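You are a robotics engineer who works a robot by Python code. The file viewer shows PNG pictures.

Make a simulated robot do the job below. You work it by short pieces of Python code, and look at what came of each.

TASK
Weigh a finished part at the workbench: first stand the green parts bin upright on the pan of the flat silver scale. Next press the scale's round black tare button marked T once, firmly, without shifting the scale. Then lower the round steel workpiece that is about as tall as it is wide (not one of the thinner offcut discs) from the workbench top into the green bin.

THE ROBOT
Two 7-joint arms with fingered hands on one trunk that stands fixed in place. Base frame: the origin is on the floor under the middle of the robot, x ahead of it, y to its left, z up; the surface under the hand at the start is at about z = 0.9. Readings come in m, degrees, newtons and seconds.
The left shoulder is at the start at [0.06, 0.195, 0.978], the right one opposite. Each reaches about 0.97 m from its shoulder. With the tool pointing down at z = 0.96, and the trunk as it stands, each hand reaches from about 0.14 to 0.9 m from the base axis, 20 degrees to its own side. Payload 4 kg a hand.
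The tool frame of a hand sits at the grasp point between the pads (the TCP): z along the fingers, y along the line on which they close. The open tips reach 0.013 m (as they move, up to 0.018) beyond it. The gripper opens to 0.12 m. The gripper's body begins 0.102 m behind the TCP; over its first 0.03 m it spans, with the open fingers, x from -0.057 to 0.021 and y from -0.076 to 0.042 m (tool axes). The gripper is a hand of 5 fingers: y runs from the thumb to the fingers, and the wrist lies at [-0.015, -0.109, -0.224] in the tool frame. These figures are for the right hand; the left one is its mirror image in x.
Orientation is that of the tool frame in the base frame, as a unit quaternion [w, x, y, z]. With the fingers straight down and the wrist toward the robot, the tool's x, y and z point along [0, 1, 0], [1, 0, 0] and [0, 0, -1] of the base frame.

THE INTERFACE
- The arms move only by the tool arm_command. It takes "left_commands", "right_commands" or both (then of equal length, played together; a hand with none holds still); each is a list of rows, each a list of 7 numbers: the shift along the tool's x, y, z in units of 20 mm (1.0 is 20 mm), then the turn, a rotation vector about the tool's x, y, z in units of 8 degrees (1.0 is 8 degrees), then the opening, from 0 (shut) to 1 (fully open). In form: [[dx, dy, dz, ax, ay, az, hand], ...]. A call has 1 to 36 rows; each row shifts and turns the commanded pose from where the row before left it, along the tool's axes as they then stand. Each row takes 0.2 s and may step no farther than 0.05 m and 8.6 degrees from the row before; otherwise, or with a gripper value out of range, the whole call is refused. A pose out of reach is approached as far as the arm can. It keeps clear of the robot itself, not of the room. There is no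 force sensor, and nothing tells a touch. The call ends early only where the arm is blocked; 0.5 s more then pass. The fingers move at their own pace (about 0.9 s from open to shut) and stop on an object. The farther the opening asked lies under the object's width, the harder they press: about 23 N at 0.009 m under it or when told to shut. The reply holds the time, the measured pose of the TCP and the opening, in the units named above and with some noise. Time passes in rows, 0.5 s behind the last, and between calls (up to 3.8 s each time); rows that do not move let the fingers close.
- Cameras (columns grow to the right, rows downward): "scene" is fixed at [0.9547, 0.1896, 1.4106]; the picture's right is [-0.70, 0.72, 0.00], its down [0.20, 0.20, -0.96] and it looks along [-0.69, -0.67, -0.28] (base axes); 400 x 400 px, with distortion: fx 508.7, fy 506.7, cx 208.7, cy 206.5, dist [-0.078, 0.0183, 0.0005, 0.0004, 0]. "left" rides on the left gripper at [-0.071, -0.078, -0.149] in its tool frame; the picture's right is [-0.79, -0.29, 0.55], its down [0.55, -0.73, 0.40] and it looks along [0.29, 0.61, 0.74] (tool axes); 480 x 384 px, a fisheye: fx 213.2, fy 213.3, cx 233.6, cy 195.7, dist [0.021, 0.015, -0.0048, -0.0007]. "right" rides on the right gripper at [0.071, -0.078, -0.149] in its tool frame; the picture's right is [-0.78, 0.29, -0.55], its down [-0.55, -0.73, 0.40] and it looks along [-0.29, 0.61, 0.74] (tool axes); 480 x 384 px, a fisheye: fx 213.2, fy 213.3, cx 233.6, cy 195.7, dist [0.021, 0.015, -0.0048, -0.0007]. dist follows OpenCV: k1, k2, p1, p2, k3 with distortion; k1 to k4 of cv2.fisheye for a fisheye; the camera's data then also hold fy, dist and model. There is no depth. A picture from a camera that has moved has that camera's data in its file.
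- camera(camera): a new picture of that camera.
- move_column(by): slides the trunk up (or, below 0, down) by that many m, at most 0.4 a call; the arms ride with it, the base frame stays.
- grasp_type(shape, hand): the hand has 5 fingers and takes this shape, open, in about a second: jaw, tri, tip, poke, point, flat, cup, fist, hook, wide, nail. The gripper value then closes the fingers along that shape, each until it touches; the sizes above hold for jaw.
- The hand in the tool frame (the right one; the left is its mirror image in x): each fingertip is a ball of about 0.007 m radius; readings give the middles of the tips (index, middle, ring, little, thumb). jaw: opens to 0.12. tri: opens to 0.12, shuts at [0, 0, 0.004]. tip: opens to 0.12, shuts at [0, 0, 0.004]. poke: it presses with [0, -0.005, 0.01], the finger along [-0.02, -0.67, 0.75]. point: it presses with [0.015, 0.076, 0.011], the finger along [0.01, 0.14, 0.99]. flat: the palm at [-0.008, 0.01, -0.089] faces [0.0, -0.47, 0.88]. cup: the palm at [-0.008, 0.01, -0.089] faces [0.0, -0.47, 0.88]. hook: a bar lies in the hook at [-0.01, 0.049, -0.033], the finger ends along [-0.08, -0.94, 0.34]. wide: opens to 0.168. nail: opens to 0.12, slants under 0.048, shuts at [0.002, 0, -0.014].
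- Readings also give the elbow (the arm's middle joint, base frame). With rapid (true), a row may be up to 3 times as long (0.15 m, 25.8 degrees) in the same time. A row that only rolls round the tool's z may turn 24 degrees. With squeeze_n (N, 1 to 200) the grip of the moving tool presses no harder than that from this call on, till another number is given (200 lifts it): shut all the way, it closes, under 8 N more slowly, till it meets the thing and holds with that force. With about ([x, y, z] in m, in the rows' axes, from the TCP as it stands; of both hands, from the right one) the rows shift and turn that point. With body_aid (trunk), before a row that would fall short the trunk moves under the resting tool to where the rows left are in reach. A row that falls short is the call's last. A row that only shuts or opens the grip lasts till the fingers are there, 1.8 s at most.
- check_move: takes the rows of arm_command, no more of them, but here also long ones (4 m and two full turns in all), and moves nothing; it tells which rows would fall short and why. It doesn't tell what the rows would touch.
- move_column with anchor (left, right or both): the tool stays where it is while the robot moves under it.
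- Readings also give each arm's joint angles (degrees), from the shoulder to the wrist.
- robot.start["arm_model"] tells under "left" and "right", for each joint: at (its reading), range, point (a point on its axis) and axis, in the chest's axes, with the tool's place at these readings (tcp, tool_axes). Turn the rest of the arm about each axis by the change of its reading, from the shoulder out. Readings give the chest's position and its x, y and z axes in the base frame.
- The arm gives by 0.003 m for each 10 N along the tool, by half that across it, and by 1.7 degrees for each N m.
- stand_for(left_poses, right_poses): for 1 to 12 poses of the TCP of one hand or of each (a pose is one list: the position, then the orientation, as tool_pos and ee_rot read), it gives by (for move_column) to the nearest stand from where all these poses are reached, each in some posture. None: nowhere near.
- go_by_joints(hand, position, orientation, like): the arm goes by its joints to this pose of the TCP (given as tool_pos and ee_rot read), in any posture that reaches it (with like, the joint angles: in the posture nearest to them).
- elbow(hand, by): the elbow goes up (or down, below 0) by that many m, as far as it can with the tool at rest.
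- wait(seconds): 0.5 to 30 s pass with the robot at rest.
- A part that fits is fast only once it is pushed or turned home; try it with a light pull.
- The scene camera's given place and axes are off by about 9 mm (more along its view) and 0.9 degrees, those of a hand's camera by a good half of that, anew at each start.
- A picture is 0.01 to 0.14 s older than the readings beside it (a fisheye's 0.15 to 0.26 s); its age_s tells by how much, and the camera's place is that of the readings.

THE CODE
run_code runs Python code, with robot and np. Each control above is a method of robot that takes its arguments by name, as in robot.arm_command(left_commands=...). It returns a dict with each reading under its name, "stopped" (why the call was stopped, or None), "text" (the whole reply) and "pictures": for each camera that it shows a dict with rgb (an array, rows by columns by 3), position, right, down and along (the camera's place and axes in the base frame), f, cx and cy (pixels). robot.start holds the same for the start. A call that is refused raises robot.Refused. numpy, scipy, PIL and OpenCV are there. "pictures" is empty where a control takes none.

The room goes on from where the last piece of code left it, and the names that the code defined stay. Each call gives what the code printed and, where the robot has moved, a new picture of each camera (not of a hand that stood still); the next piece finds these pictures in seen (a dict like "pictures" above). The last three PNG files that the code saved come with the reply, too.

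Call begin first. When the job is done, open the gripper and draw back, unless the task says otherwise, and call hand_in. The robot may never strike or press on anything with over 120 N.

Request:
begin()

```text
The code runs in /workdir/runs/start0.
time_s: 0.0
left_tool_pos: [0.4877, -0.0051, 1.2789]
left_ee_rot: [-0.001, 0.707, 0.707, 0.001]
left_grip_width: 0.1197
left_shape: jaw
left_fingertips: [[-0.0062, 0.0674, 0.0048], [0.0109, 0.0666, 0.0047], [0.0278, 0.0679, 0.0003], [0.0433, 0.0693, -0.018], [-0.0004, -0.0666, 0.0023]]
left_joint angles: [-51.6, 14.2, 2.7, 73.0, -41.3, 84.6, 48.4]
left_elbow: [0.1347, 0.2167, 1.3263]
right_tool_pos: [0.1583, -0.49, 1.1908]
right_ee_rot: [-0.001, 0.707, 0.707, 0.0]
right_grip_width: 0.1198
right_shape: jaw
right_fingertips: [[0.0058, 0.0671, 0.0054], [-0.0107, 0.0674, 0.0051], [-0.0276, 0.0684, -0.0007], [-0.0432, 0.0684, -0.0182], [0.0004, -0.0671, 0.0021]]
right_joint angles: [13.5, -44.0, -11.1, 96.9, -7.7, 84.9, -33.5]
right_elbow: [-0.1525, -0.2461, 1.2551]
trunk travel left (down, up): [-0.4, 0.19]
chest position: [-0.0002, -0.0009, 0.9773]
chest axes: [[1.0, 0.0, -0.0001], [0.0, 1.0, 0.0009], [0.0001, -0.0009, 1.0]]
at 0 s; pictures: scene, right, left
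```

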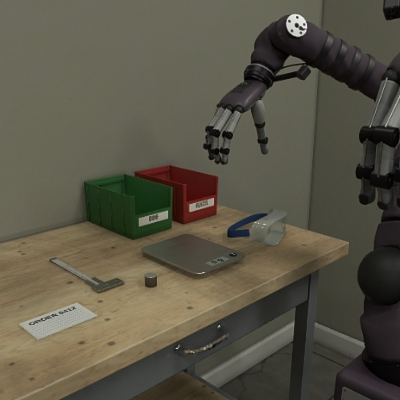

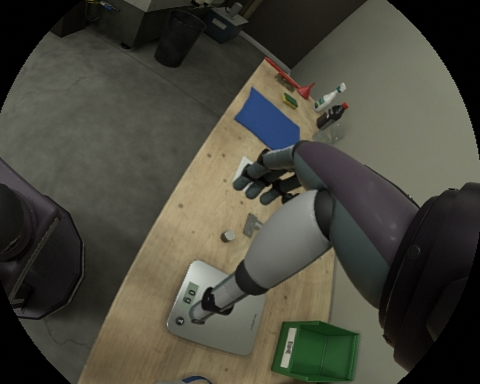

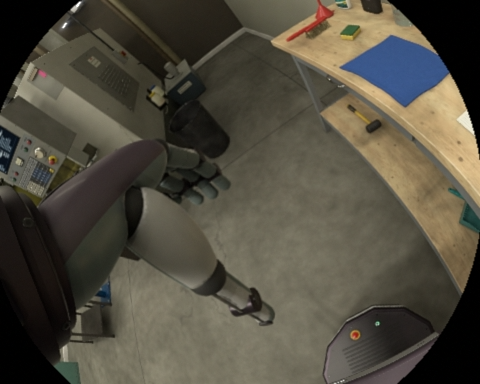

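```python
import cv2, json
from PIL import Image
s=robot.start
print(s.keys())
for k,p in s['pictures'].items():
    print(k,{a:(b if a!='rgb' else b.shape) for a,b in p.items()})
print(s['arm_model'])
def save(p,name,sc=2.5,box=None):
    im=p['rgb'] if isinstance(p,dict) else p
    if box: im=im[box[1]:box[3],box[0]:box[2]]
    im=cv2.resize(np.ascontiguousarray(im),None,fx=sc,fy=sc,interpolation=cv2.INTER_CUBIC)
    Image.fromarray(im).save(name)
save(s['pictures']['scene'],'a.png',3.5,(0,140,360,400))
save(s['pictures']['right'],'b.png',3,(60,40,400,384))
```

```text
dict_keys(['stopped', 'text', 'time_s', 'left_tool_pos', 'left_ee_rot', 'left_grip_width', 'left_shape', 'left_fingertips', 'left_joint angles', 'left_elbow', 'right_tool_pos', 'right_ee_rot', 'right_grip_width', 'right_shape', 'right_fingertips', 'right_joint angles', 'right_elbow', 'trunk travel left (down, up)', 'chest position', 'chest axes', 'pictures', 'arm_model'])
scene {'position': array([0.9547, 0.1896, 1.4106]), 'right': array([-0.6971,  0.717 ,  0.    ]), 'down': array([ 0.2035,  0.1978, -0.9589]), 'along': array([-0.6875, -0.6684, -0.2838]), 'f': 508.7, 'cx': 208.7, 'cy': 206.5, 'fy': 506.7, 'dist': array([-0.078 ,  0.0183,  0.0005,  0.0004,  0.    ]), 'model': 'radial', 'age_s': 0.046, 'rgb': (400, 400, 3)}
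right {'position': array([ 0.08  , -0.4195,  1.3383]), 'right': array([ 0.2926, -0.7855,  0.5454]), 'down': array([-0.7355, -0.5493, -0.3965]), 'along': array([ 0.6111, -0.2852, -0.7384]), 'f': 213.2, 'cx': 233.6, 'cy': 195.7, 'fy': 213.3, 'dist': array([ 0.021 ,  0.015 , -0.0048, -0.0007]), 'model': 'fisheye', 'age_s': 0.238, 'rgb': (384, 480, 3)}
left {'position': array([ 0.4103, -0.076 ,  1.4269]), 'right': array([-0.2911, -0.7844, -0.5477]), 'down': array([-0.7357,  0.5496, -0.396 ]), 'along': array([ 0.6116,  0.2877, -0.7371]), 'f': 213.2, 'cx': 233.6, 'cy': 195.7, 'fy': 213.3, 'dist': array([ 0.021 ,  0.015 , -0.0048, -0.0007]), 'model': 'fisheye', 'age_s': 0.247, 'rgb': (384, 480, 3)}
{'left': {'at': [-51.58, 14.18, 2.71, 73.03, -41.29, 84.65, 48.35], 'range': [[-129.0, 129.0], [-84.0, 118.0], [-147.0, 147.0], [2.0, 147.0], [-164.0, 164.0], [-115.0, 115.0], [-172.0, 172.0]], 'point': [[0.0599, 0.1384, -0.1559], [0.0599, 0.1955, 0.0001], [0.076, 0.2116, 0.1033], [0.1348, 0.2183, 0.3457], [0.2002, 0.1487, 0.4171], [0.3795, 0.013, 0.5243], [0.4216, 0.0129, 0.4684]], 'axis': [[-0.0001, 0.3437, 0.9391], [0.7835, 0.5836, -0.2135], [-0.1522, -0.153, -0.9765], [0.8112, 0.5452, -0.2118], [-0.5845, 0.7437, -0.3244], [0.5967, 0.6649, 0.4493], [-0.602, 0.0007, 0.7985]], 'slides': [False, False, False, False, False, False, False], 'tcp': [0.4882, -0.0022, 0.3006], 'tool_axes': [[0.0, 1.0, -0.0008], [1.0, 0.0, 0.0002], [0.0002, -0.0008, -1.0]]}, 'right': {'at': [13.48, -43.99, -11.12, 96.85, -7.74, 84.86, -33.46], 'range': [[-129.0, 129.0], [-84.0, 118.0], [-147.0, 147.0], [2.0, 147.0], [-164.0, 164.0], [-115.0, 115.0], [-172.0, 172.0]], 'point': [[0.0599, -0.1369, -0.1557], [0.0599, -0.1938, 0.0005], [-0.0115, -0.2037, 0.0778], [-0.1539, -0.2482, 0.2777], [-0.0951, -0.3163, 0.356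], [0.0489, -0.5025, 0.4377], [0.0911, -0.5025, 0.3818]], 'axis': [[0.0001, 0.3421, -0.9397], [0.233, 0.9138, 0.3327], [-0.6755, -0.0941, 0.7314], [0.3636, 0.8204, 0.4413], [0.7175, -0.5487, 0.429], [0.4402, 0.8346, 0.3312], [0.6019, -0.0006, -0.7986]], 'slides': [False, False, False, False, False, False, False], 'tcp': [0.1576, -0.4876, 0.214], 'tool_axes': [[-0.0001, 1.0, -0.0008], [1.0, 0.0001, 0.0001], [0.0001, -0.0008, -1.0]]}}
at 0 s; pictures: a.png, b.png
```

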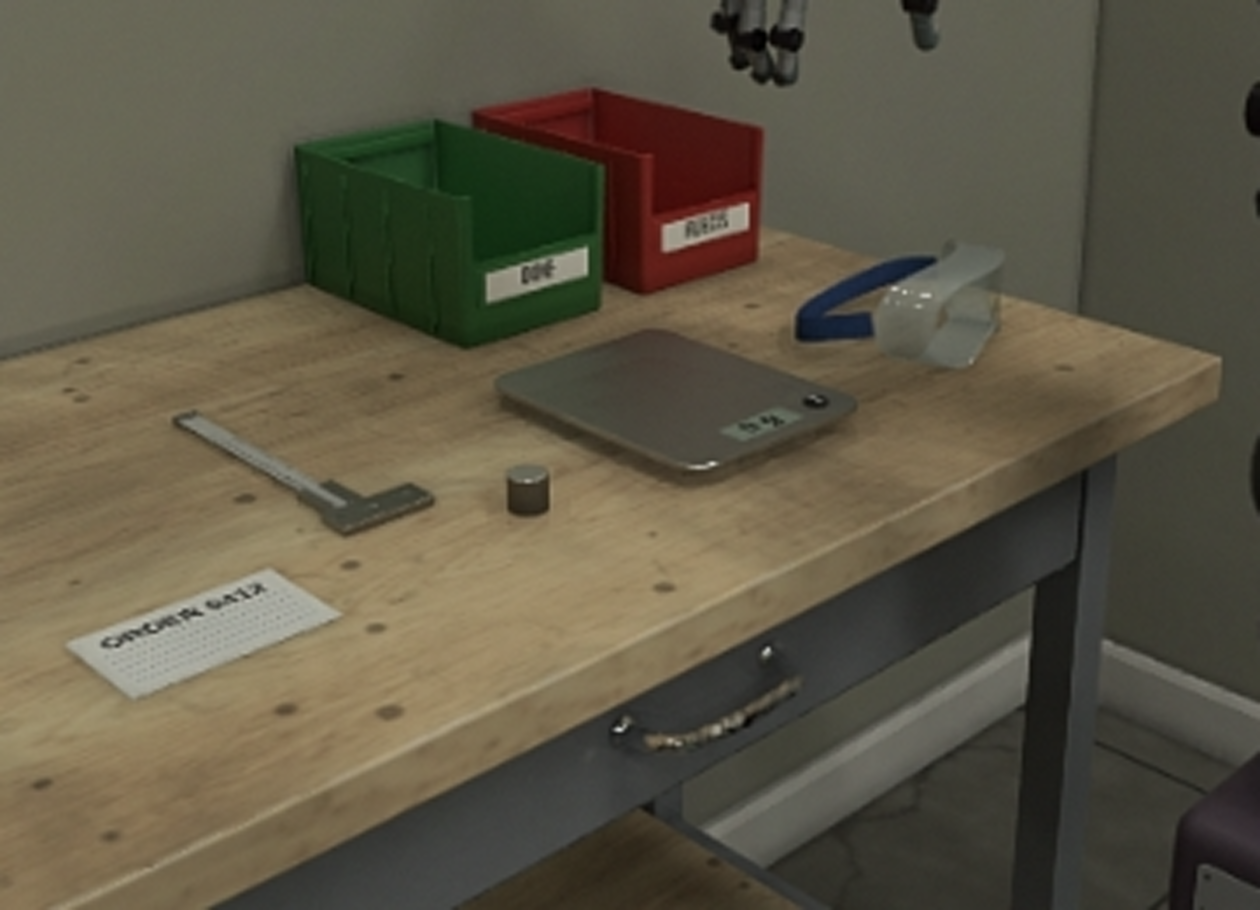

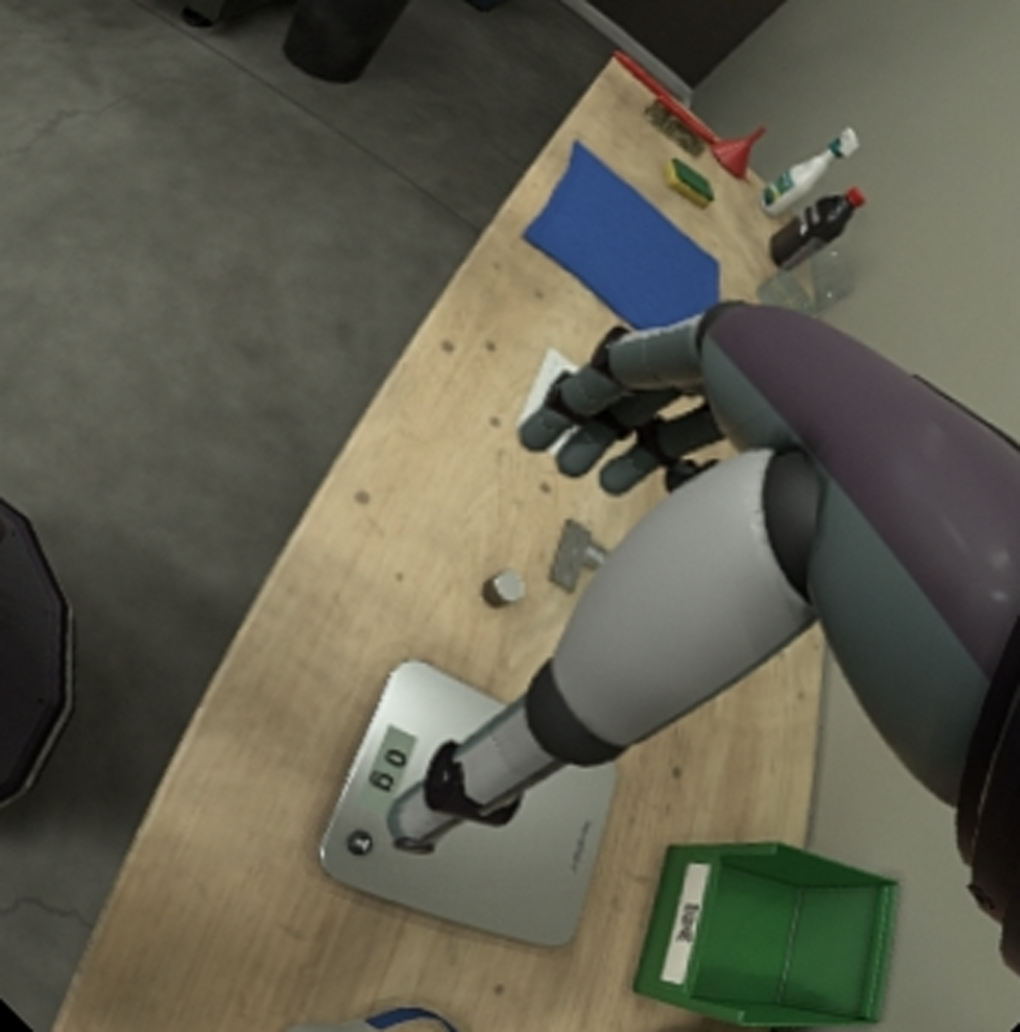

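```python
from scipy.spatial.transform import Rotation as Rot
np.set_printoptions(precision=4,suppress=True,linewidth=150)
def KK(p): return np.array([[p['f'],0,p['cx']],[0,p['fy'],p['cy']],[0,0,1.]])
def RR(p): return np.array([p['right'],p['down'],p['along']]).T
def ray(p,uv):
    a=np.array(uv,float).reshape(1,1,2)
    if p['model']=='fisheye':
        x=(uv[0]-p['cx'])/p['f']; y=(uv[1]-p['cy'])/p['fy']; td=np.hypot(x,y); t=td; k=p['dist']
        for i in range(30): t=td/(1+k[0]*t**2+k[1]*t**4+k[2]*t**6+k[3]*t**8)
        d=np.array([x/td*np.sin(t),y/td*np.sin(t),np.cos(t)])
    else:
        n=cv2.undistortPoints(a,KK(p),np.array(p['dist']))[0,0]; d=np.array([n[0],n[1],1.])
    d=RR(p)@d; return np.array(p['position']),d/np.linalg.norm(d)
def proj(p,X):
    X=np.atleast_2d(np.array(X,float)); c=(X-p['position'])@RR(p)
    if p['model']=='fisheye':
        r=np.hypot(c[:,0],c[:,1]); t=np.arctan2(r,c[:,2]); k=p['dist']
        td=t*(1+k[0]*t**2+k[1]*t**4+k[2]*t**6+k[3]*t**8)
        return np.stack([p['cx']+p['f']*td*c[:,0]/r,p['cy']+p['fy']*td*c[:,1]/r],1)
    return cv2.projectPoints(c,np.zeros(3),np.zeros(3),KK(p),np.array(p['dist']))[0][:,0]
def onz(p,uv,z):
    o,d=ray(p,uv); return o+d*(z-o[2])/d[2]
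def tri(obs):
    A=np.zeros((3,3));b=np.zeros(3);rs=[ray(p,uv) for p,uv in obs]
    for o,d in rs:
        M=np.eye(3)-np.outer(d,d);A+=M;b+=M@o
    X=np.linalg.solve(A,b)
    return X,[round(float(np.linalg.norm(np.cross(X-o,d))),4) for o,d in rs]
S0=s['pictures']['scene'];R0=s['pictures']['right']
A=lambda x,y:((x+.5)/3.5-.5,(y+.5)/3.5+140-.5)
B=lambda x,y:((x+.5)/3+60-.5,(y+.5)/3+40-.5)
for n,a,b in [('cyltop',(528,474),(509,586)),('T',(815,400),(359,842)),('bin fl bottom',(468,346),(668,846)),('bin fr bottom',(600,308),(635,988)),('bin back l top',(297,147),(897,882)),('bin front l top',(468,198),(775,845)),('knot',(664,587),(362,497)),('knot2',(395,377),(676,772)),('knot3',(752,305),(499,989))]:
    print(n,tri([(S0,A(*a)),(R0,B(*b))]))
def ortho(p,z,x0,x1,y0,y1,res=0.001):
    # image: up = -y (away from robot), right = -x
    xs=np.arange(x1,x0,-res); ys=np.arange(y0,y1,res)
    X,Y=np.meshgrid(xs,ys)
    P=np.stack([X.ravel(),Y.ravel(),np.full(X.size,z)],1)
    uv=proj(p,P).reshape(X.shape+(2,)).astype(np.float32)
    return cv2.remap(p['rgb'],uv[...,0],uv[...,1],cv2.INTER_CUBIC)
Image.fromarray(ortho(R0,0.9,-0.3,0.8,-1.0,-0.2)).save('a.png')
Image.fromarray(ortho(S0,0.9,-0.3,0.8,-1.0,-0.2)).save('b.png')
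```

```text
cyltop (array([ 0.3092, -0.6045,  0.9477]), [0.0092, 0.0092])
T (array([ 0.0929, -0.5636,  0.9513]), [0.0034, 0.0034])
bin fl bottom (array([ 0.1755, -0.837 ,  0.9353]), [0.0119, 0.0119])
bin fr bottom (array([ 0.0493, -0.8305,  0.9401]), [0.008, 0.008])
bin back l top (array([ 0.181 , -1.0532,  1.0505]), [0.0161, 0.0161])
bin front l top (array([ 0.1752, -0.8308,  1.0522]), [0.0125, 0.0125])
knot (array([ 0.3178, -0.4758,  0.9227]), [0.0064, 0.0064])
knot2 (array([ 0.2446, -0.8349,  0.9284]), [0.0129, 0.0129])
knot3 (array([ 0.0337, -0.6771,  0.9775]), [0.0061, 0.0061])
at 0 s; pictures: a.png, b.png
```

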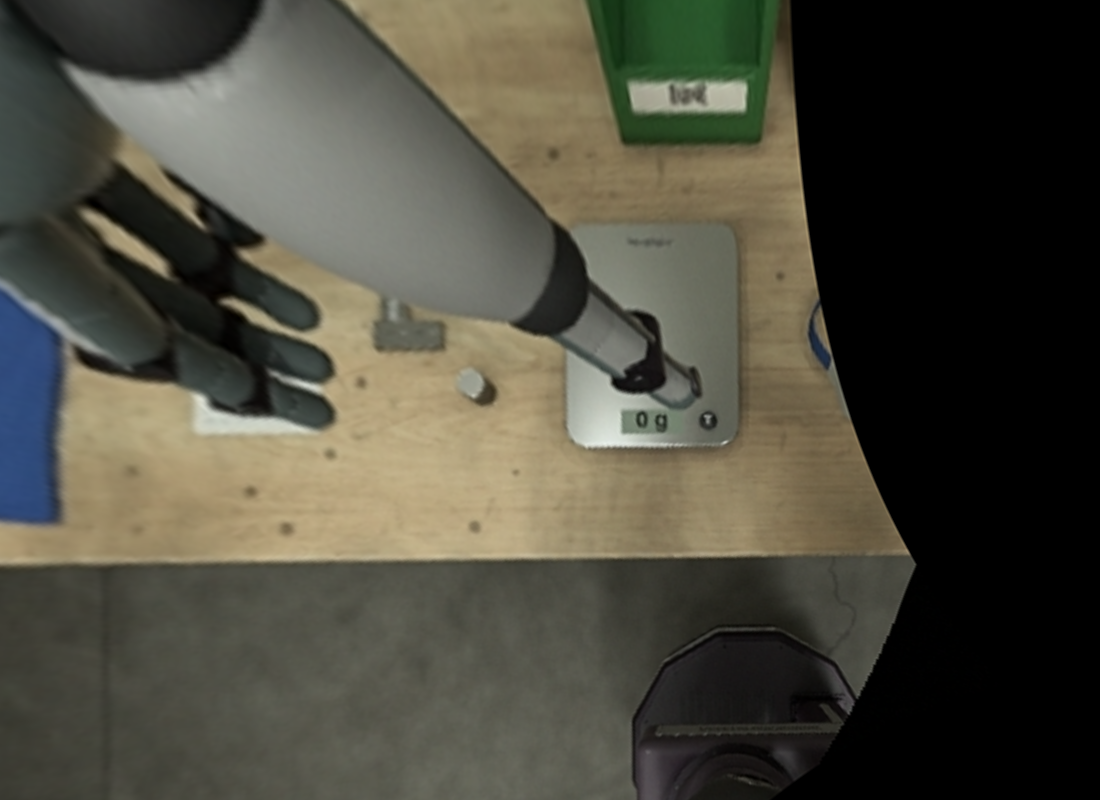

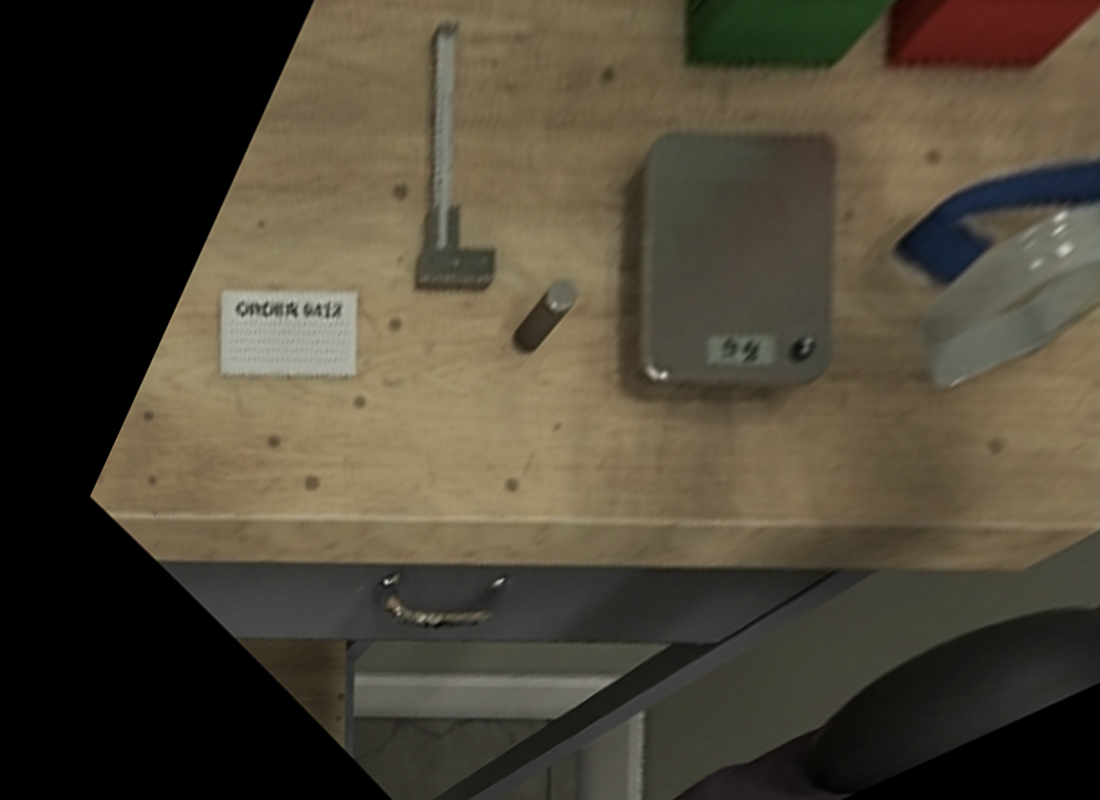

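```python
last=dict(s)
def q2R(q): return Rot.from_quat([q[1],q[2],q[3],q[0]]).as_matrix()
def R2q(R):
    q=Rot.from_matrix(R).as_quat(); return [float(q[3]),float(q[0]),float(q[1]),float(q[2])]
def upd(r):
    for k,v in r.items():
        if k!='pictures': last[k]=v
    return r
def pose(h='right'): return np.array(last[h+'_tool_pos']),q2R(last[h+'_ee_rot'])
cmd={'p':np.array(s['right_tool_pos']),'R':q2R(s['right_ee_rot']),'g':1.0}
def mkrows(p0,R0_,p1,R1,g0,g1,step=0.03,ang=7.0,n=None):
    rv=Rot.from_matrix(R0_.T@R1).as_rotvec()
    if n is None: n=max(1,int(np.ceil(np.linalg.norm(p1-p0)/step)),int(np.ceil(np.degrees(np.linalg.norm(rv))/ang)))
    rows=[];R=R0_.copy()
    for i in range(n):
        d=R.T@((p1-p0)/n)
        rows.append([float(v) for v in list(d/0.02)+list(np.degrees(rv/n)/8)+[g0+(g1-g0)*(i+1)/n]])
        R=R@Rot.from_rotvec(rv/n).as_matrix()
    return rows
def show(r=None):
    p,R=pose()
    print('t',last['time_s'],'pos',p,'q',last['right_ee_rot'],'w',last['right_grip_width'],'stop',last['stopped'],'J',last['right_joint angles'],'elb',last['right_elbow'],'chest',last['chest position'][2])
def go(p=None,R=None,g=None,step=0.03,ang=7.0,n=None,meas=False,**kw):
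    p0,R0_=(pose() if meas else (cmd['p'],cmd['R']))
    p=p0 if p is None else np.array(p,float); R=R0_ if R is None else R; g=cmd['g'] if g is None else g
    rows=mkrows(p0,R0_,p,R,g,g,step,ang,n)
    for i in range(0,len(rows),36):
        r=upd(robot.arm_command(right_commands=rows[i:i+36],**kw))
        if r['stopped']: print('STOPPED',r['text']); break
    cmd.update(p=p.copy(),R=R.copy(),g=g)
    if r['stopped']:
        cmd['p'],cmd['R']=pose()
    show(); return r
def chk(p,R=None):
    R=cmd['R'] if R is None else R
    r=robot.check_move(right_commands=mkrows(cmd['p'],cmd['R'],np.array(p,float),R,1,1,0.045,8))
    print(r['text']); return r
def Ryaw(deg): # tool y along base heading deg
    a=np.radians(deg); y=np.array([np.cos(a),np.sin(a),0]); z=np.array([0,0,-1.]); return np.array([np.cross(y,z),y,z]).T
views=[]
def snap(cam='right'):
    r=robot.camera(camera=cam); upd(r); p=r['pictures'][cam]; p['tp'],p['tR']=pose()
    if cam=='right': views.append(p)
    return p
R0['tp'],R0['tR']=pose(); views.append(R0)
chk([0.16,-0.70,1.2],Ryaw(0))
chk([0.16,-0.92,1.15],Ryaw(0))
chk([0.16,-0.92,1.0],Ryaw(0))
chk([0.16,-0.65,1.2],Ryaw(-90))
```

```text
every row is in reach
right fingertips at the last pose, as now bent (base frame): [[0.226, -0.693, 1.196], [0.226, -0.71, 1.196], [0.227, -0.727, 1.201], [0.228, -0.742, 1.219], [0.092, -0.699, 1.199]]
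right hand would fall short: row 7, 8, 9, 10 (row 7: the arm is stretched; short by 0.017 m and 0.0 degrees; no clear posture reaches the last pose from here; with body_aid the robot looks for a place from which the rows are in reach)
right fingertips at the last pose, as now bent (base frame): [[0.227, -0.913, 1.146], [0.227, -0.93, 1.146], [0.228, -0.947, 1.151], [0.229, -0.962, 1.169], [0.093, -0.919, 1.149]]
right hand would fall short: row 10, 11 (row 10: the arm is stretched; short by 0.038 m and 0.0 degrees; no clear posture reaches the last pose from here; it does with the tool turned by [-30.0, 0.0, 0.0] degrees about the base axes; with body_aid the robot looks for a place from which the rows are in reach)
right fingertips at the last pose, as now bent (base frame): [[0.227, -0.913, 0.996], [0.227, -0.93, 0.996], [0.228, -0.947, 1.002], [0.229, -0.962, 1.02], [0.093, -0.919, 0.999]]
every row is in reach
right fingertips at the last pose, as now bent (base frame): [[0.165, -0.716, 1.196], [0.148, -0.716, 1.196], [0.131, -0.717, 1.201], [0.116, -0.718, 1.219], [0.159, -0.582, 1.199]]
at 0 s; pictures: scene
```

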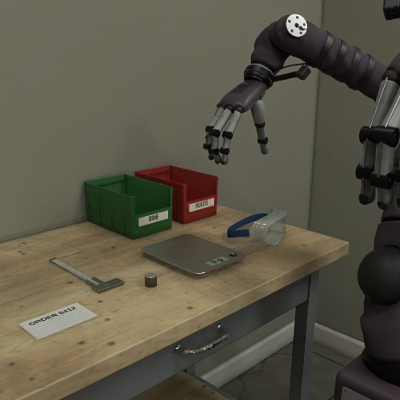

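```python
go([0.16,-0.70,1.2],Ryaw(0)); robot.wait(seconds=0.5); v1=snap(); s1=snap('scene')
go([0.22,-0.72,1.2],Ryaw(-45)); robot.wait(seconds=0.5); v2=snap(); s2=snap('scene')
go([0.12,-0.72,1.2],Ryaw(-90)); robot.wait(seconds=0.5); v3=snap(); s3=snap('scene')
save(v1,'a.png',2.5);save(v2,'b.png',2.5);save(v3,'c.png',2.5)
```

```text
t 2.3 pos [ 0.1611 -0.6995  1.2001] q [-0.001, 0.707, 0.707, 0.001] w 0.1199 stop None J [-35.4, -22.9, -66.3, 47.6, -12.7, 99.4, -50.7] elb [-0.0194, -0.4025, 1.2529] chest 0.977
t 5.6 pos [ 0.2188 -0.7182  1.2005] q [0.0, 0.923, 0.384, 0.001] w 0.1199 stop None J [8.5, -12.5, -38.1, 67.4, -14.7, 69.4, -11.6] elb [0.01, -0.3298, 1.3032] chest 0.9791
t 8.0 pos [ 0.1182 -0.716   1.2023] q [0.003, 1.0, 0.001, 0.001] w 0.1199 stop None J [33.9, -19.2, -19.0, 82.5, -38.4, 67.1, 34.3] elb [-0.0182, -0.2759, 1.3147] chest 0.9791
at 9 s; pictures: scene, right, a.png, b.png, c.png
```

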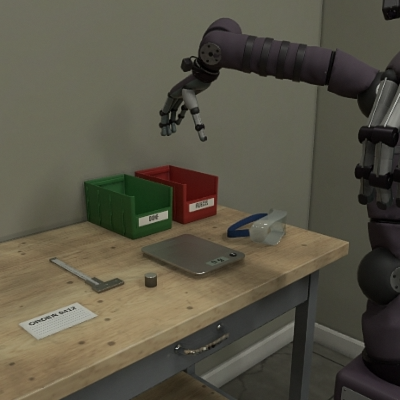

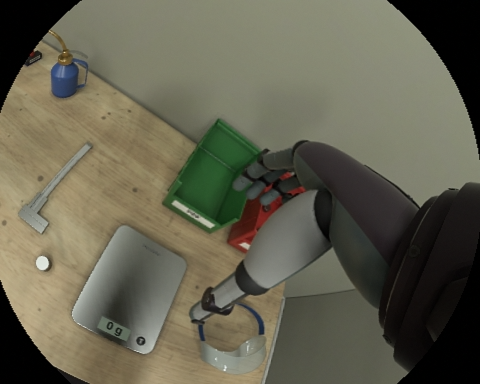

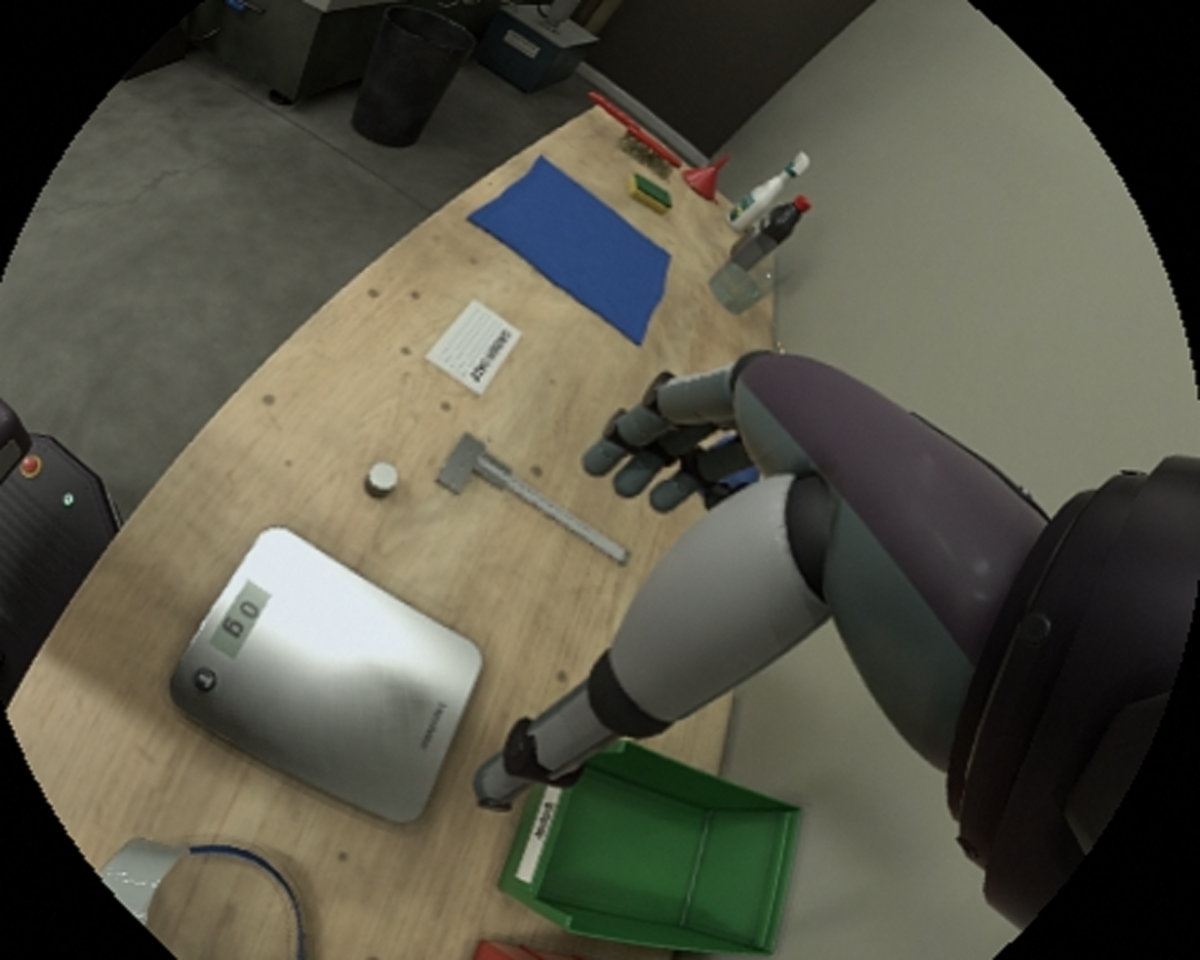

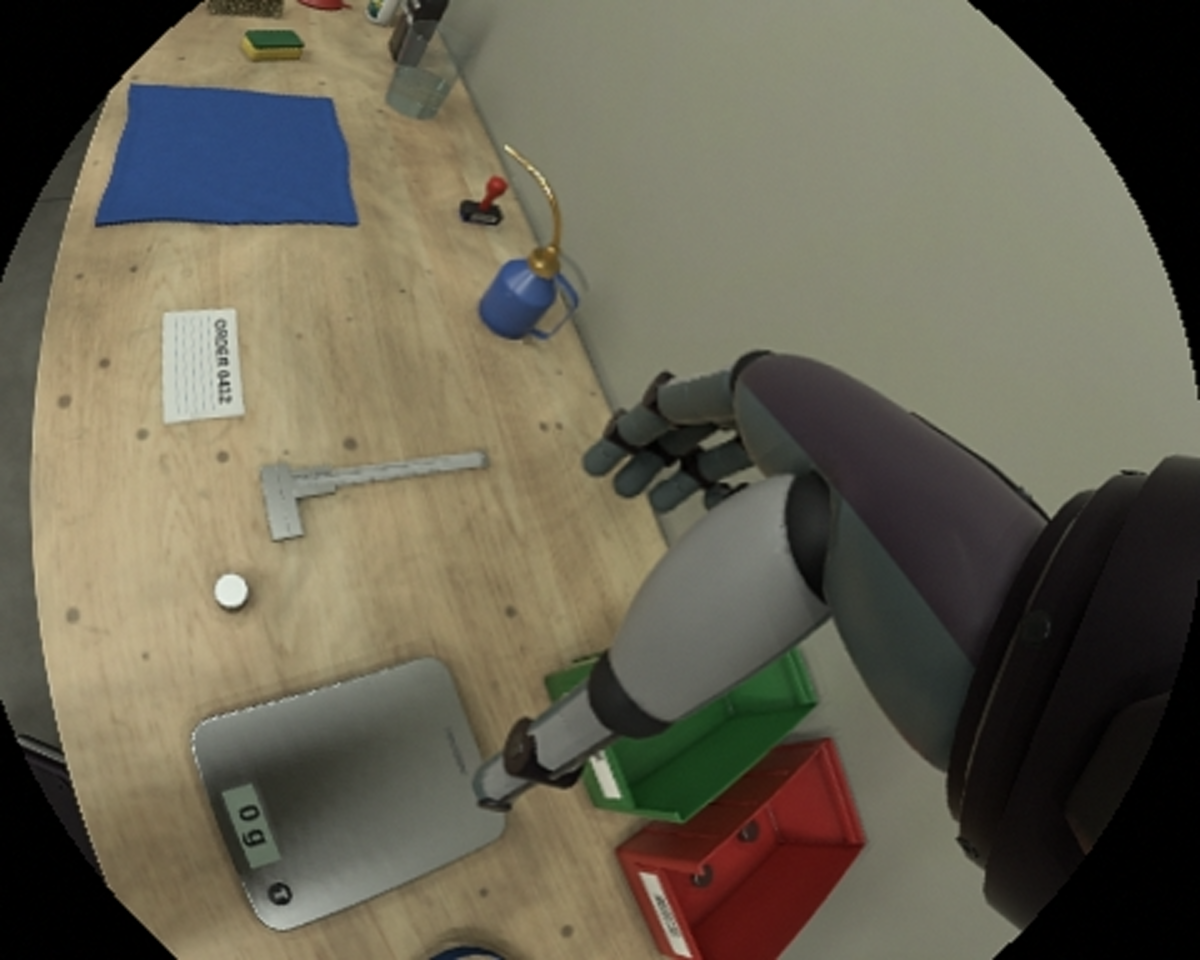

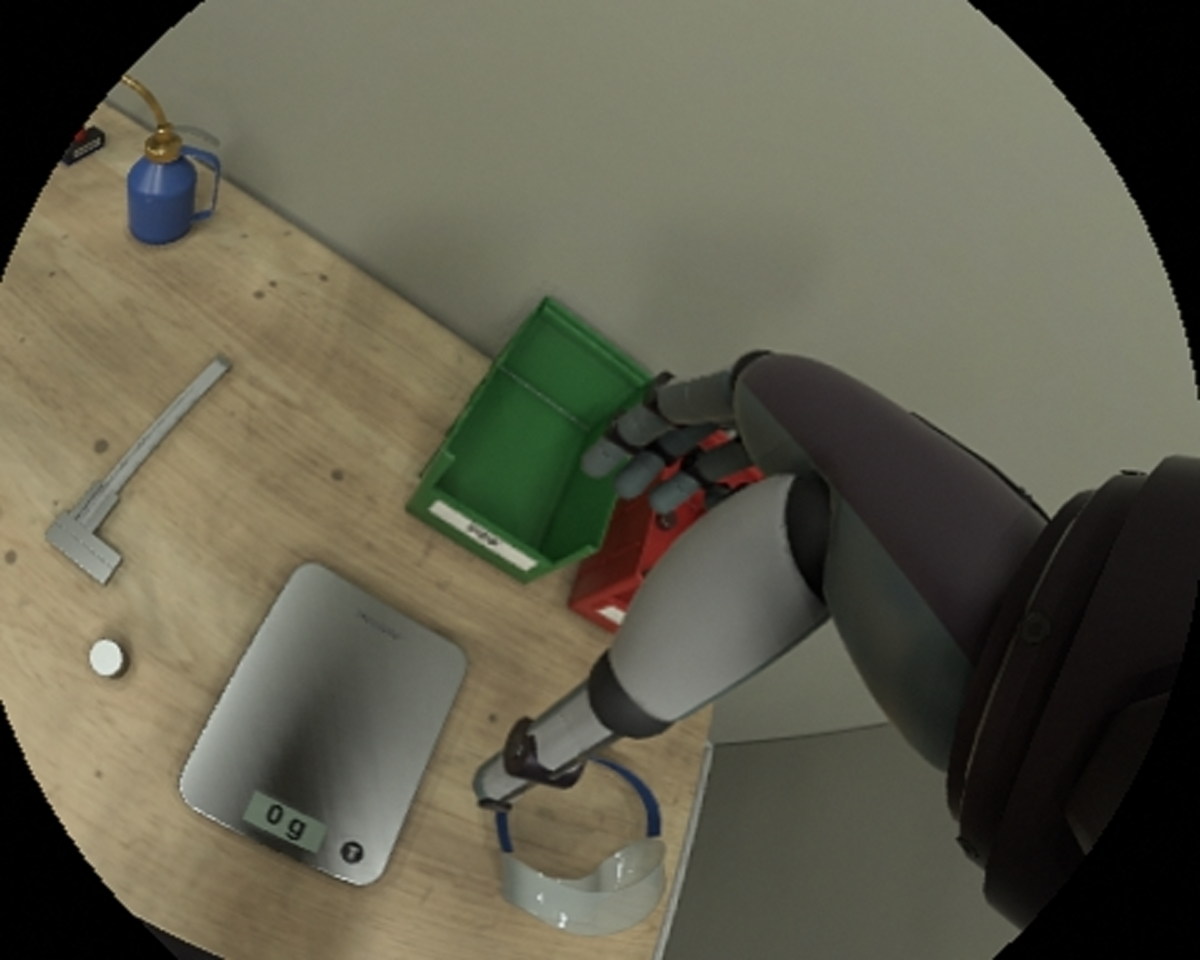

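```python
from scipy.optimize import least_squares
C=lambda x,y:((x+.5)/2.5-.5,(y+.5)/2.5-.5)
obs={
'T':[(S0,A(815,400)),(R0,B(359,842)),(v1,C(205,680)),(v2,C(280,894)),(v3,C(352,852))],
'cyl':[(S0,A(528,474)),(R0,B(509,586)),(v1,C(383,476)),(v2,C(231,591)),(v3,C(106,657))],
'k1':[(S0,A(664,587)),(R0,B(362,497)),(v1,C(268,400)),(v2,C(72,615))],
'k2':[(S0,A(395,377)),(R0,B(676,772)),(v1,C(562,676)),(v2,C(510,611)),(v3,C(337,475))],
'k3':[(S0,A(752,305)),(R0,B(499,989)),(v1,C(343,856)),(v2,C(484,892)),(v3,C(492,718))],
'k4':[(S0,A(245,498)),(v1,C(536,471)),(v2,C(350,444)),(v3,C(101,445))],
'k5':[(S0,A(350,565)),(R0,B(545,488)),(v1,C(445,406)),(v2,C(222,457)),(v3,C(11,557))],
'k6':[(S0,A(376,628)),(R0,B(495,422)),(v1,C(405,351)),(v2,C(142,434))],
'k7':[(S0,A(390,712)),(R0,B(447,346)),(v1,C(373,293)),(v2,C(64,402))],
'k8':[(S0,A(286,709)),(R0,B(490,346)),(v1,C(415,295)),(v2,C(104,363))],
'k9':[(S0,A(653,534)),(R0,B(399,577)),(v1,C(289,463)),(v2,C(146,656)),(v3,C(98,774))],
'b_flb':[(S0,A(468,346)),(R0,B(668,846)),(v2,C(545,680)),(v3,C(406,510))],
'b_frb':[(S0,A(600,308)),(R0,B(635,988)),(v1,C(499,887)),(v3,C(524,584))],
'b_blt':[(S0,A(297,147)),(R0,B(897,882)),(v1,C(801,808)),(v3,C(548,296))],
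'b_flt':[(S0,A(468,198)),(R0,B(775,845)),(v1,C(624,742)),(v3,C(447,452))],
'b_frt':[(S0,A(604,165)),(v1,C(570,932)),(v2,C(682,823)),(v3,C(597,552))],
'b_brt':[(S0,A(438,121)),(v1,C(773,952)),(v2,C(818,703))],
'r_flb':[(S0,A(644,293)),(v2,C(616,852)),(v3,C(568,607))],
'r_blt':[(S0,A(473,112)),(v2,C(833,738))],
'r_flt':[(S0,A(648,154)),(v2,C(700,873))],
}
cal=np.zeros(12)
def corr(p,c=None):
    c=cal if c is None else c
    q=dict(p); k=c[:6] if p['model']=='fisheye' else c[6:12]
    R=RR(p); q['position']=np.array(p['position'])+R@k[:3]; R2=R@Rot.from_rotvec(k[3:]).as_matrix()
    q['right'],q['down'],q['along']=R2.T
    return q
def BA(obs,verbose=True):
    global cal,PT
    names=list(obs)
    X0=np.array([tri([(corr(p),uv) for p,uv in obs[n]])[0] for n in names])
    def f(x):
        c=x[:12];X=x[12:].reshape(-1,3);r=[]
        cc={}
        for n,P in zip(names,X):
            for p,uv in obs[n]:
                if id(p) not in cc: cc[id(p)]=corr(p,c)
                r+=list((proj(cc[id(p)],P)[0]-uv)/(0.6 if n[0] not in 'br' else 1.2))
        r+=list(c/np.array([.004]*3+[.007]*3+[.008]*3+[.012]*3))
        kz=np.array([P[2] for n,P in zip(names,X) if n[0]=='k']); r+=list((kz-kz.mean())/0.0005)
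        return np.array(r)
    so=least_squares(f,np.r_[cal,X0.ravel()],loss='soft_l1',x_scale=0.01)
    cal=so.x[:12];PT=dict(zip(names,so.x[12:].reshape(-1,3)))
    if verbose:
        print(cal)
        for n in names: print(n,PT[n],[round(float(np.linalg.norm(proj(corr(p),PT[n])[0]-uv)),1) for p,uv in obs[n]])
BA(obs)
```

```text
[ 0.0014  0.0018 -0.004  -0.0083  0.003   0.0011  0.0077  0.0219  0.0041 -0.0085 -0.0107 -0.0097]
T [ 0.0858 -0.5792  0.9121] [0.2, 0.2, 0.2, 0.3, 0.3]
cyl [ 0.3148 -0.6154  0.9168] [0.2, 0.1, 0.3, 0.4, 0.4]
k1 [ 0.3249 -0.479   0.8934] [0.1, 0.1, 0.1, 0.2]
k2 [ 0.244  -0.8613  0.8934] [0.5, 0.5, 0.1, 0.1, 0.1]
k3 [ 0.0115 -0.7342  0.8936] [12.2, 0.1, 0.3, 0.2, 0.5]
k4 [ 0.4381 -0.7506  0.8935] [0.3, 0.4, 0.4, 0.4]
k5 [ 0.4399 -0.6272  0.8934] [0.3, 0.2, 0.6, 0.3, 0.3]
k6 [ 0.4717 -0.5544  0.8934] [0.1, 0.2, 0.4, 0.2]
k7 [ 0.5155 -0.4782  0.8934] [0.0, 0.2, 0.4, 0.5]
k8 [ 0.5525 -0.5166  0.8935] [0.1, 0.3, 0.4, 0.3]
k9 [ 0.2831 -0.5346  0.8934] [0.4, 0.3, 0.5, 0.5, 0.3]
b_flb [ 0.1703 -0.8692  0.8962] [0.2, 0.3, 0.4, 0.3]
b_frb [ 0.0331 -0.8709  0.8952] [0.3, 0.6, 0.4, 0.6]
b_blt [ 0.1752 -1.0988  1.0186] [0.7, 0.3, 0.7, 0.3]
b_flt [ 0.1723 -0.8646  1.0199] [1.2, 0.3, 0.6, 0.4]
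b_frt [ 0.0264 -0.869   1.0172] [0.3, 1.0, 0.4, 1.1]
b_brt [ 0.0292 -1.099   1.0188] [1.2, 0.8, 0.3]
r_flb [-0.0217 -0.8733  0.8941] [0.6, 0.8, 0.3]
r_blt [-0.0222 -1.1117  1.0138] [0.2, 0.1]
r_flt [-0.0218 -0.8661  1.0187] [0.8, 0.5]
at 9 s; pictures: none, as the robot has not moved
```

```python
obs['k3']=obs['k3'][1:]
BA(obs,False); print(cal, PT['k1'],PT['T'],PT['cyl'])
def orth(p,z,x0,x1,y0,y1,res=0.0005,grid=0.05):
    im=ortho(corr(p),z,x0,x1,y0,y1,res).copy()
    if grid:
        for x in np.arange(np.ceil(x0/grid)*grid,x1,grid):
            u=int(round((x1-x)/res)); im[::4,min(u,im.shape[1]-1)]=(255,0,0); cv2.putText(im,'%.2f'%x,(u+2,12),0,0.4,(255,255,0),1)
        for y in np.arange(np.ceil(y0/grid)*grid,y1,grid):
            v=int(round((y-y0)/res)); im[min(v,im.shape[0]-1),::4]=(255,0,0); cv2.putText(im,'%.2f'%y,(2,v-2),0,0.4,(255,255,0),1)
    return im
Image.fromarray(np.hstack([orth(v,0.91,0.0,0.36,-0.92,-0.5) for v in (v1,v3)])).save('a.png')
def Rx(d): return Rot.from_euler('x',d,degrees=True).as_matrix()
def Ry(d): return Rot.from_euler('y',d,degrees=True).as_matrix()
def Rz(d): return Rot.from_euler('z',d,degrees=True).as_matrix()
for t in (0,15,25,35,45,55):
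  for y in (-0.985,-0.95,-0.91):
    R=Rx(-t)@Ryaw(0)
    r=robot.stand_for(right_poses=[[0.10,y,0.99]+R2q(R),[0.10,y+0.02,1.04]+R2q(R)])
    print(t,y,r['text'][:150])
```

```text
[ 0.0015  0.002  -0.0037 -0.0082  0.0024  0.0009  0.0041  0.0248  0.0022 -0.0054 -0.0077 -0.0131] [ 0.3249 -0.479   0.893 ] [ 0.0858 -0.5792  0.9128] [ 0.3147 -0.6154  0.9167]
0 -0.985 by: None
0 -0.95 by: None
0 -0.91 by: None
15 -0.985 by: None
15 -0.95 by: None
15 -0.91 by: None
25 -0.985 by: None
25 -0.95 by: None
25 -0.91 by: 0.1
35 -0.985 by: 0.1
35 -0.95 by: 0.1
35 -0.91 by: 0.1
45 -0.985 by: 0.1
45 -0.95 by: 0.1
45 -0.91 by: 0.1
55 -0.985 by: 0.1
55 -0.95 by: 0.1
55 -0.91 by: 0.0
at 9 s; pictures: scene, a.png
```

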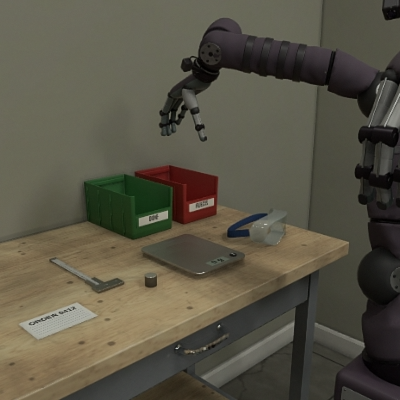

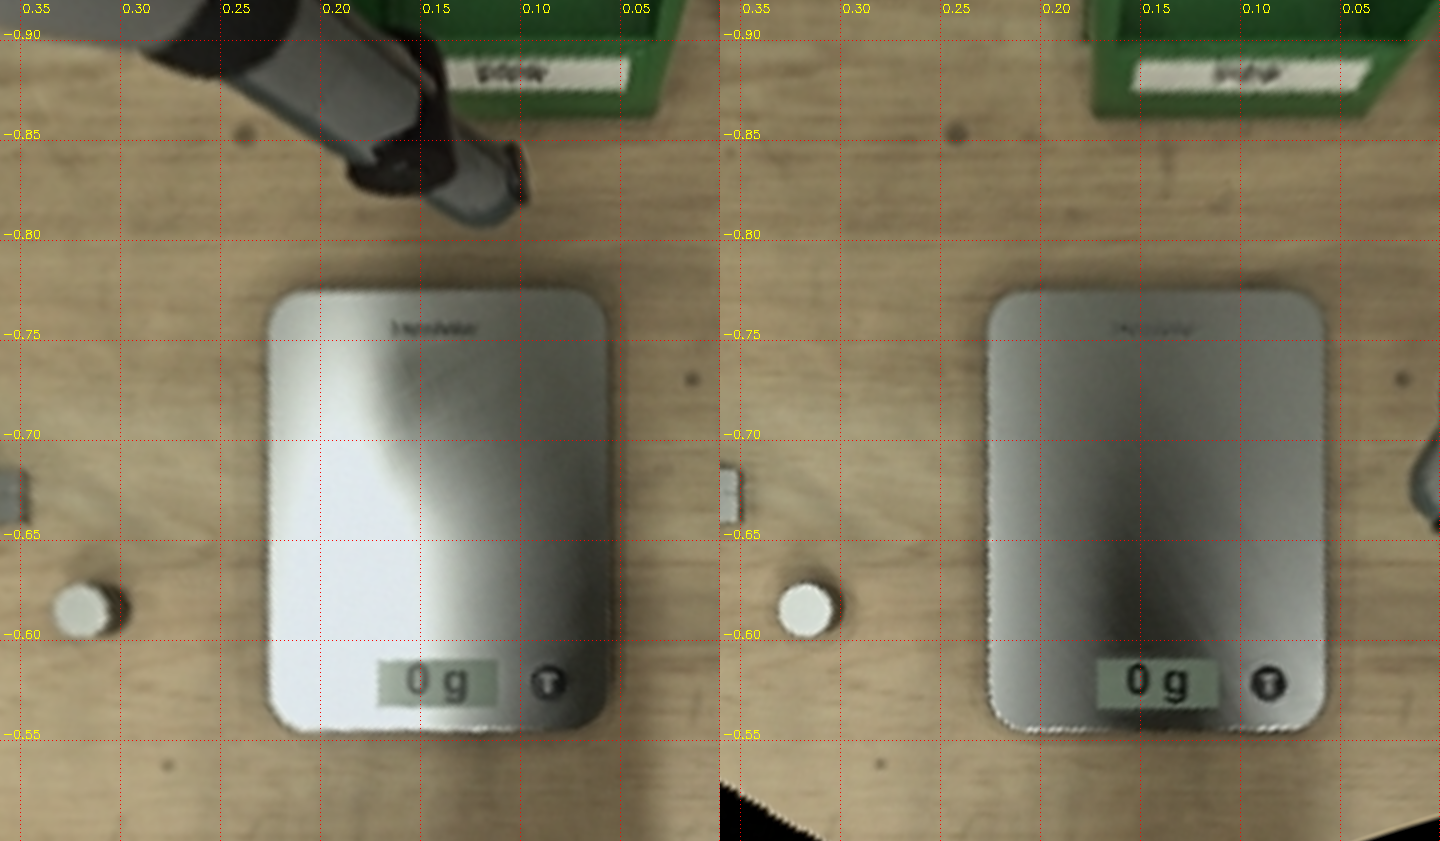

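```python
upd(robot.move_column(by=0.1)); show(); cmd['p'],cmd['R']=pose()
go([0.45,-0.42,1.2],Ryaw(-45))
r=upd(robot.grasp_type(shape='wide',hand='right')); print(r['text'])
sw=snap('scene'); vw=snap()
def handview(p,name=None,res=0.0004):
    tp,tR=p['tp'],p['tR']
    ys=np.arange(-0.16,0.16,res); zs=np.arange(-0.2,0.05,res)
    Y,Z=np.meshgrid(ys,zs); P=tp+np.stack([0*Y.ravel(),Y.ravel(),Z.ravel()],1)@tR.T
    uv=proj(corr(p),P).reshape(Y.shape+(2,)).astype(np.float32)
    im=cv2.remap(p['rgb'],uv[...,0],uv[...,1],cv2.INTER_CUBIC)
    im=np.clip(im.astype(float)*1.6,0,255).astype(np.uint8)
    for y in np.arange(-0.14,0.15,0.02):
        u=int(round((y+0.16)/res)); im[::6,u]=(255,0,0); cv2.putText(im,'%.2f'%y,(u-15,12),0,0.35,(255,255,0),1)
    for z in np.arange(-0.18,0.05,0.02):
        v=int(round((z+0.2)/res)); im[v,::6]=(255,0,0); cv2.putText(im,'%.2f'%z,(2,v-2),0,0.35,(255,255,0),1)
    for f in last['right_fingertips']:
        q=(tp+tR@np.array(f)); o=corr(p)['position']; d=q-o; t=((tp-o)@tR[:,0])/(d@tR[:,0]); w=tR.T@(o+t*d-tp)
        cv2.circle(im,(int((w[1]+0.16)/res),int((w[2]+0.2)/res)),int(0.007/res),(0,255,0),1)
    if name: Image.fromarray(im).save(name)
    return im
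handview(sw,'a.png'); save(vw,'b.png',2)
```

```text
t 10.3 pos [ 0.1188 -0.7184  1.3016] q [0.001, 1.0, 0.001, 0.002] w 0.1199 stop None J [33.7, -19.1, -19.2, 82.3, -38.4, 67.3, 34.3] elb [-0.0169, -0.2793, 1.4158] chest 1.0783
t 14.0 pos [ 0.4505 -0.4193  1.1984] q [0.0, 0.925, 0.38, -0.004] w 0.1199 stop None J [23.7, -16.5, 20.6, 114.6, -45.0, 55.7, 55.8] elb [0.0047, -0.2781, 1.4166] chest 1.0779
time_s: 14.9
left_tool_pos: [0.489, -0.0039, 1.3785]
left_ee_rot: [-0.001, 0.707, 0.707, 0.0]
left_grip_width: 0.1197
left_shape: jaw
left_fingertips: [[-0.0062, 0.0674, 0.0048], [0.0109, 0.0666, 0.0047], [0.0278, 0.0679, 0.0003], [0.0433, 0.0693, -0.018], [-0.0004, -0.0666, 0.0023]]
left_joint angles: [-51.6, 14.3, 2.7, 72.9, -41.3, 84.8, 48.3]
left_elbow: [0.1339, 0.2162, 1.4228]
right_tool_pos: [0.4506, -0.4191, 1.1986]
right_ee_rot: [0.0, 0.925, 0.38, -0.002]
right_grip_width: 0.1673
right_shape: wide
right_fingertips: [[0.0057, 0.0909, -0.012], [-0.0107, 0.0886, -0.0099], [-0.0279, 0.091, -0.0161], [-0.0455, 0.0872, -0.0302], [0.0002, -0.09, -0.015]]
right_joint angles: [23.7, -16.6, 20.6, 114.7, -45.0, 55.6, 55.8]
right_elbow: [0.0027, -0.2765, 1.4206]
trunk travel left (down, up): [-0.5, 0.09]
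chest position: [0.0013, -0.0009, 1.0779]
chest axes: [[1.0, 0.0, -0.0009], [0.0, 1.0, 0.0007], [0.0009, -0.0007, 1.0]]
at 15 s; pictures: scene, right, left, a.png, b.png
```

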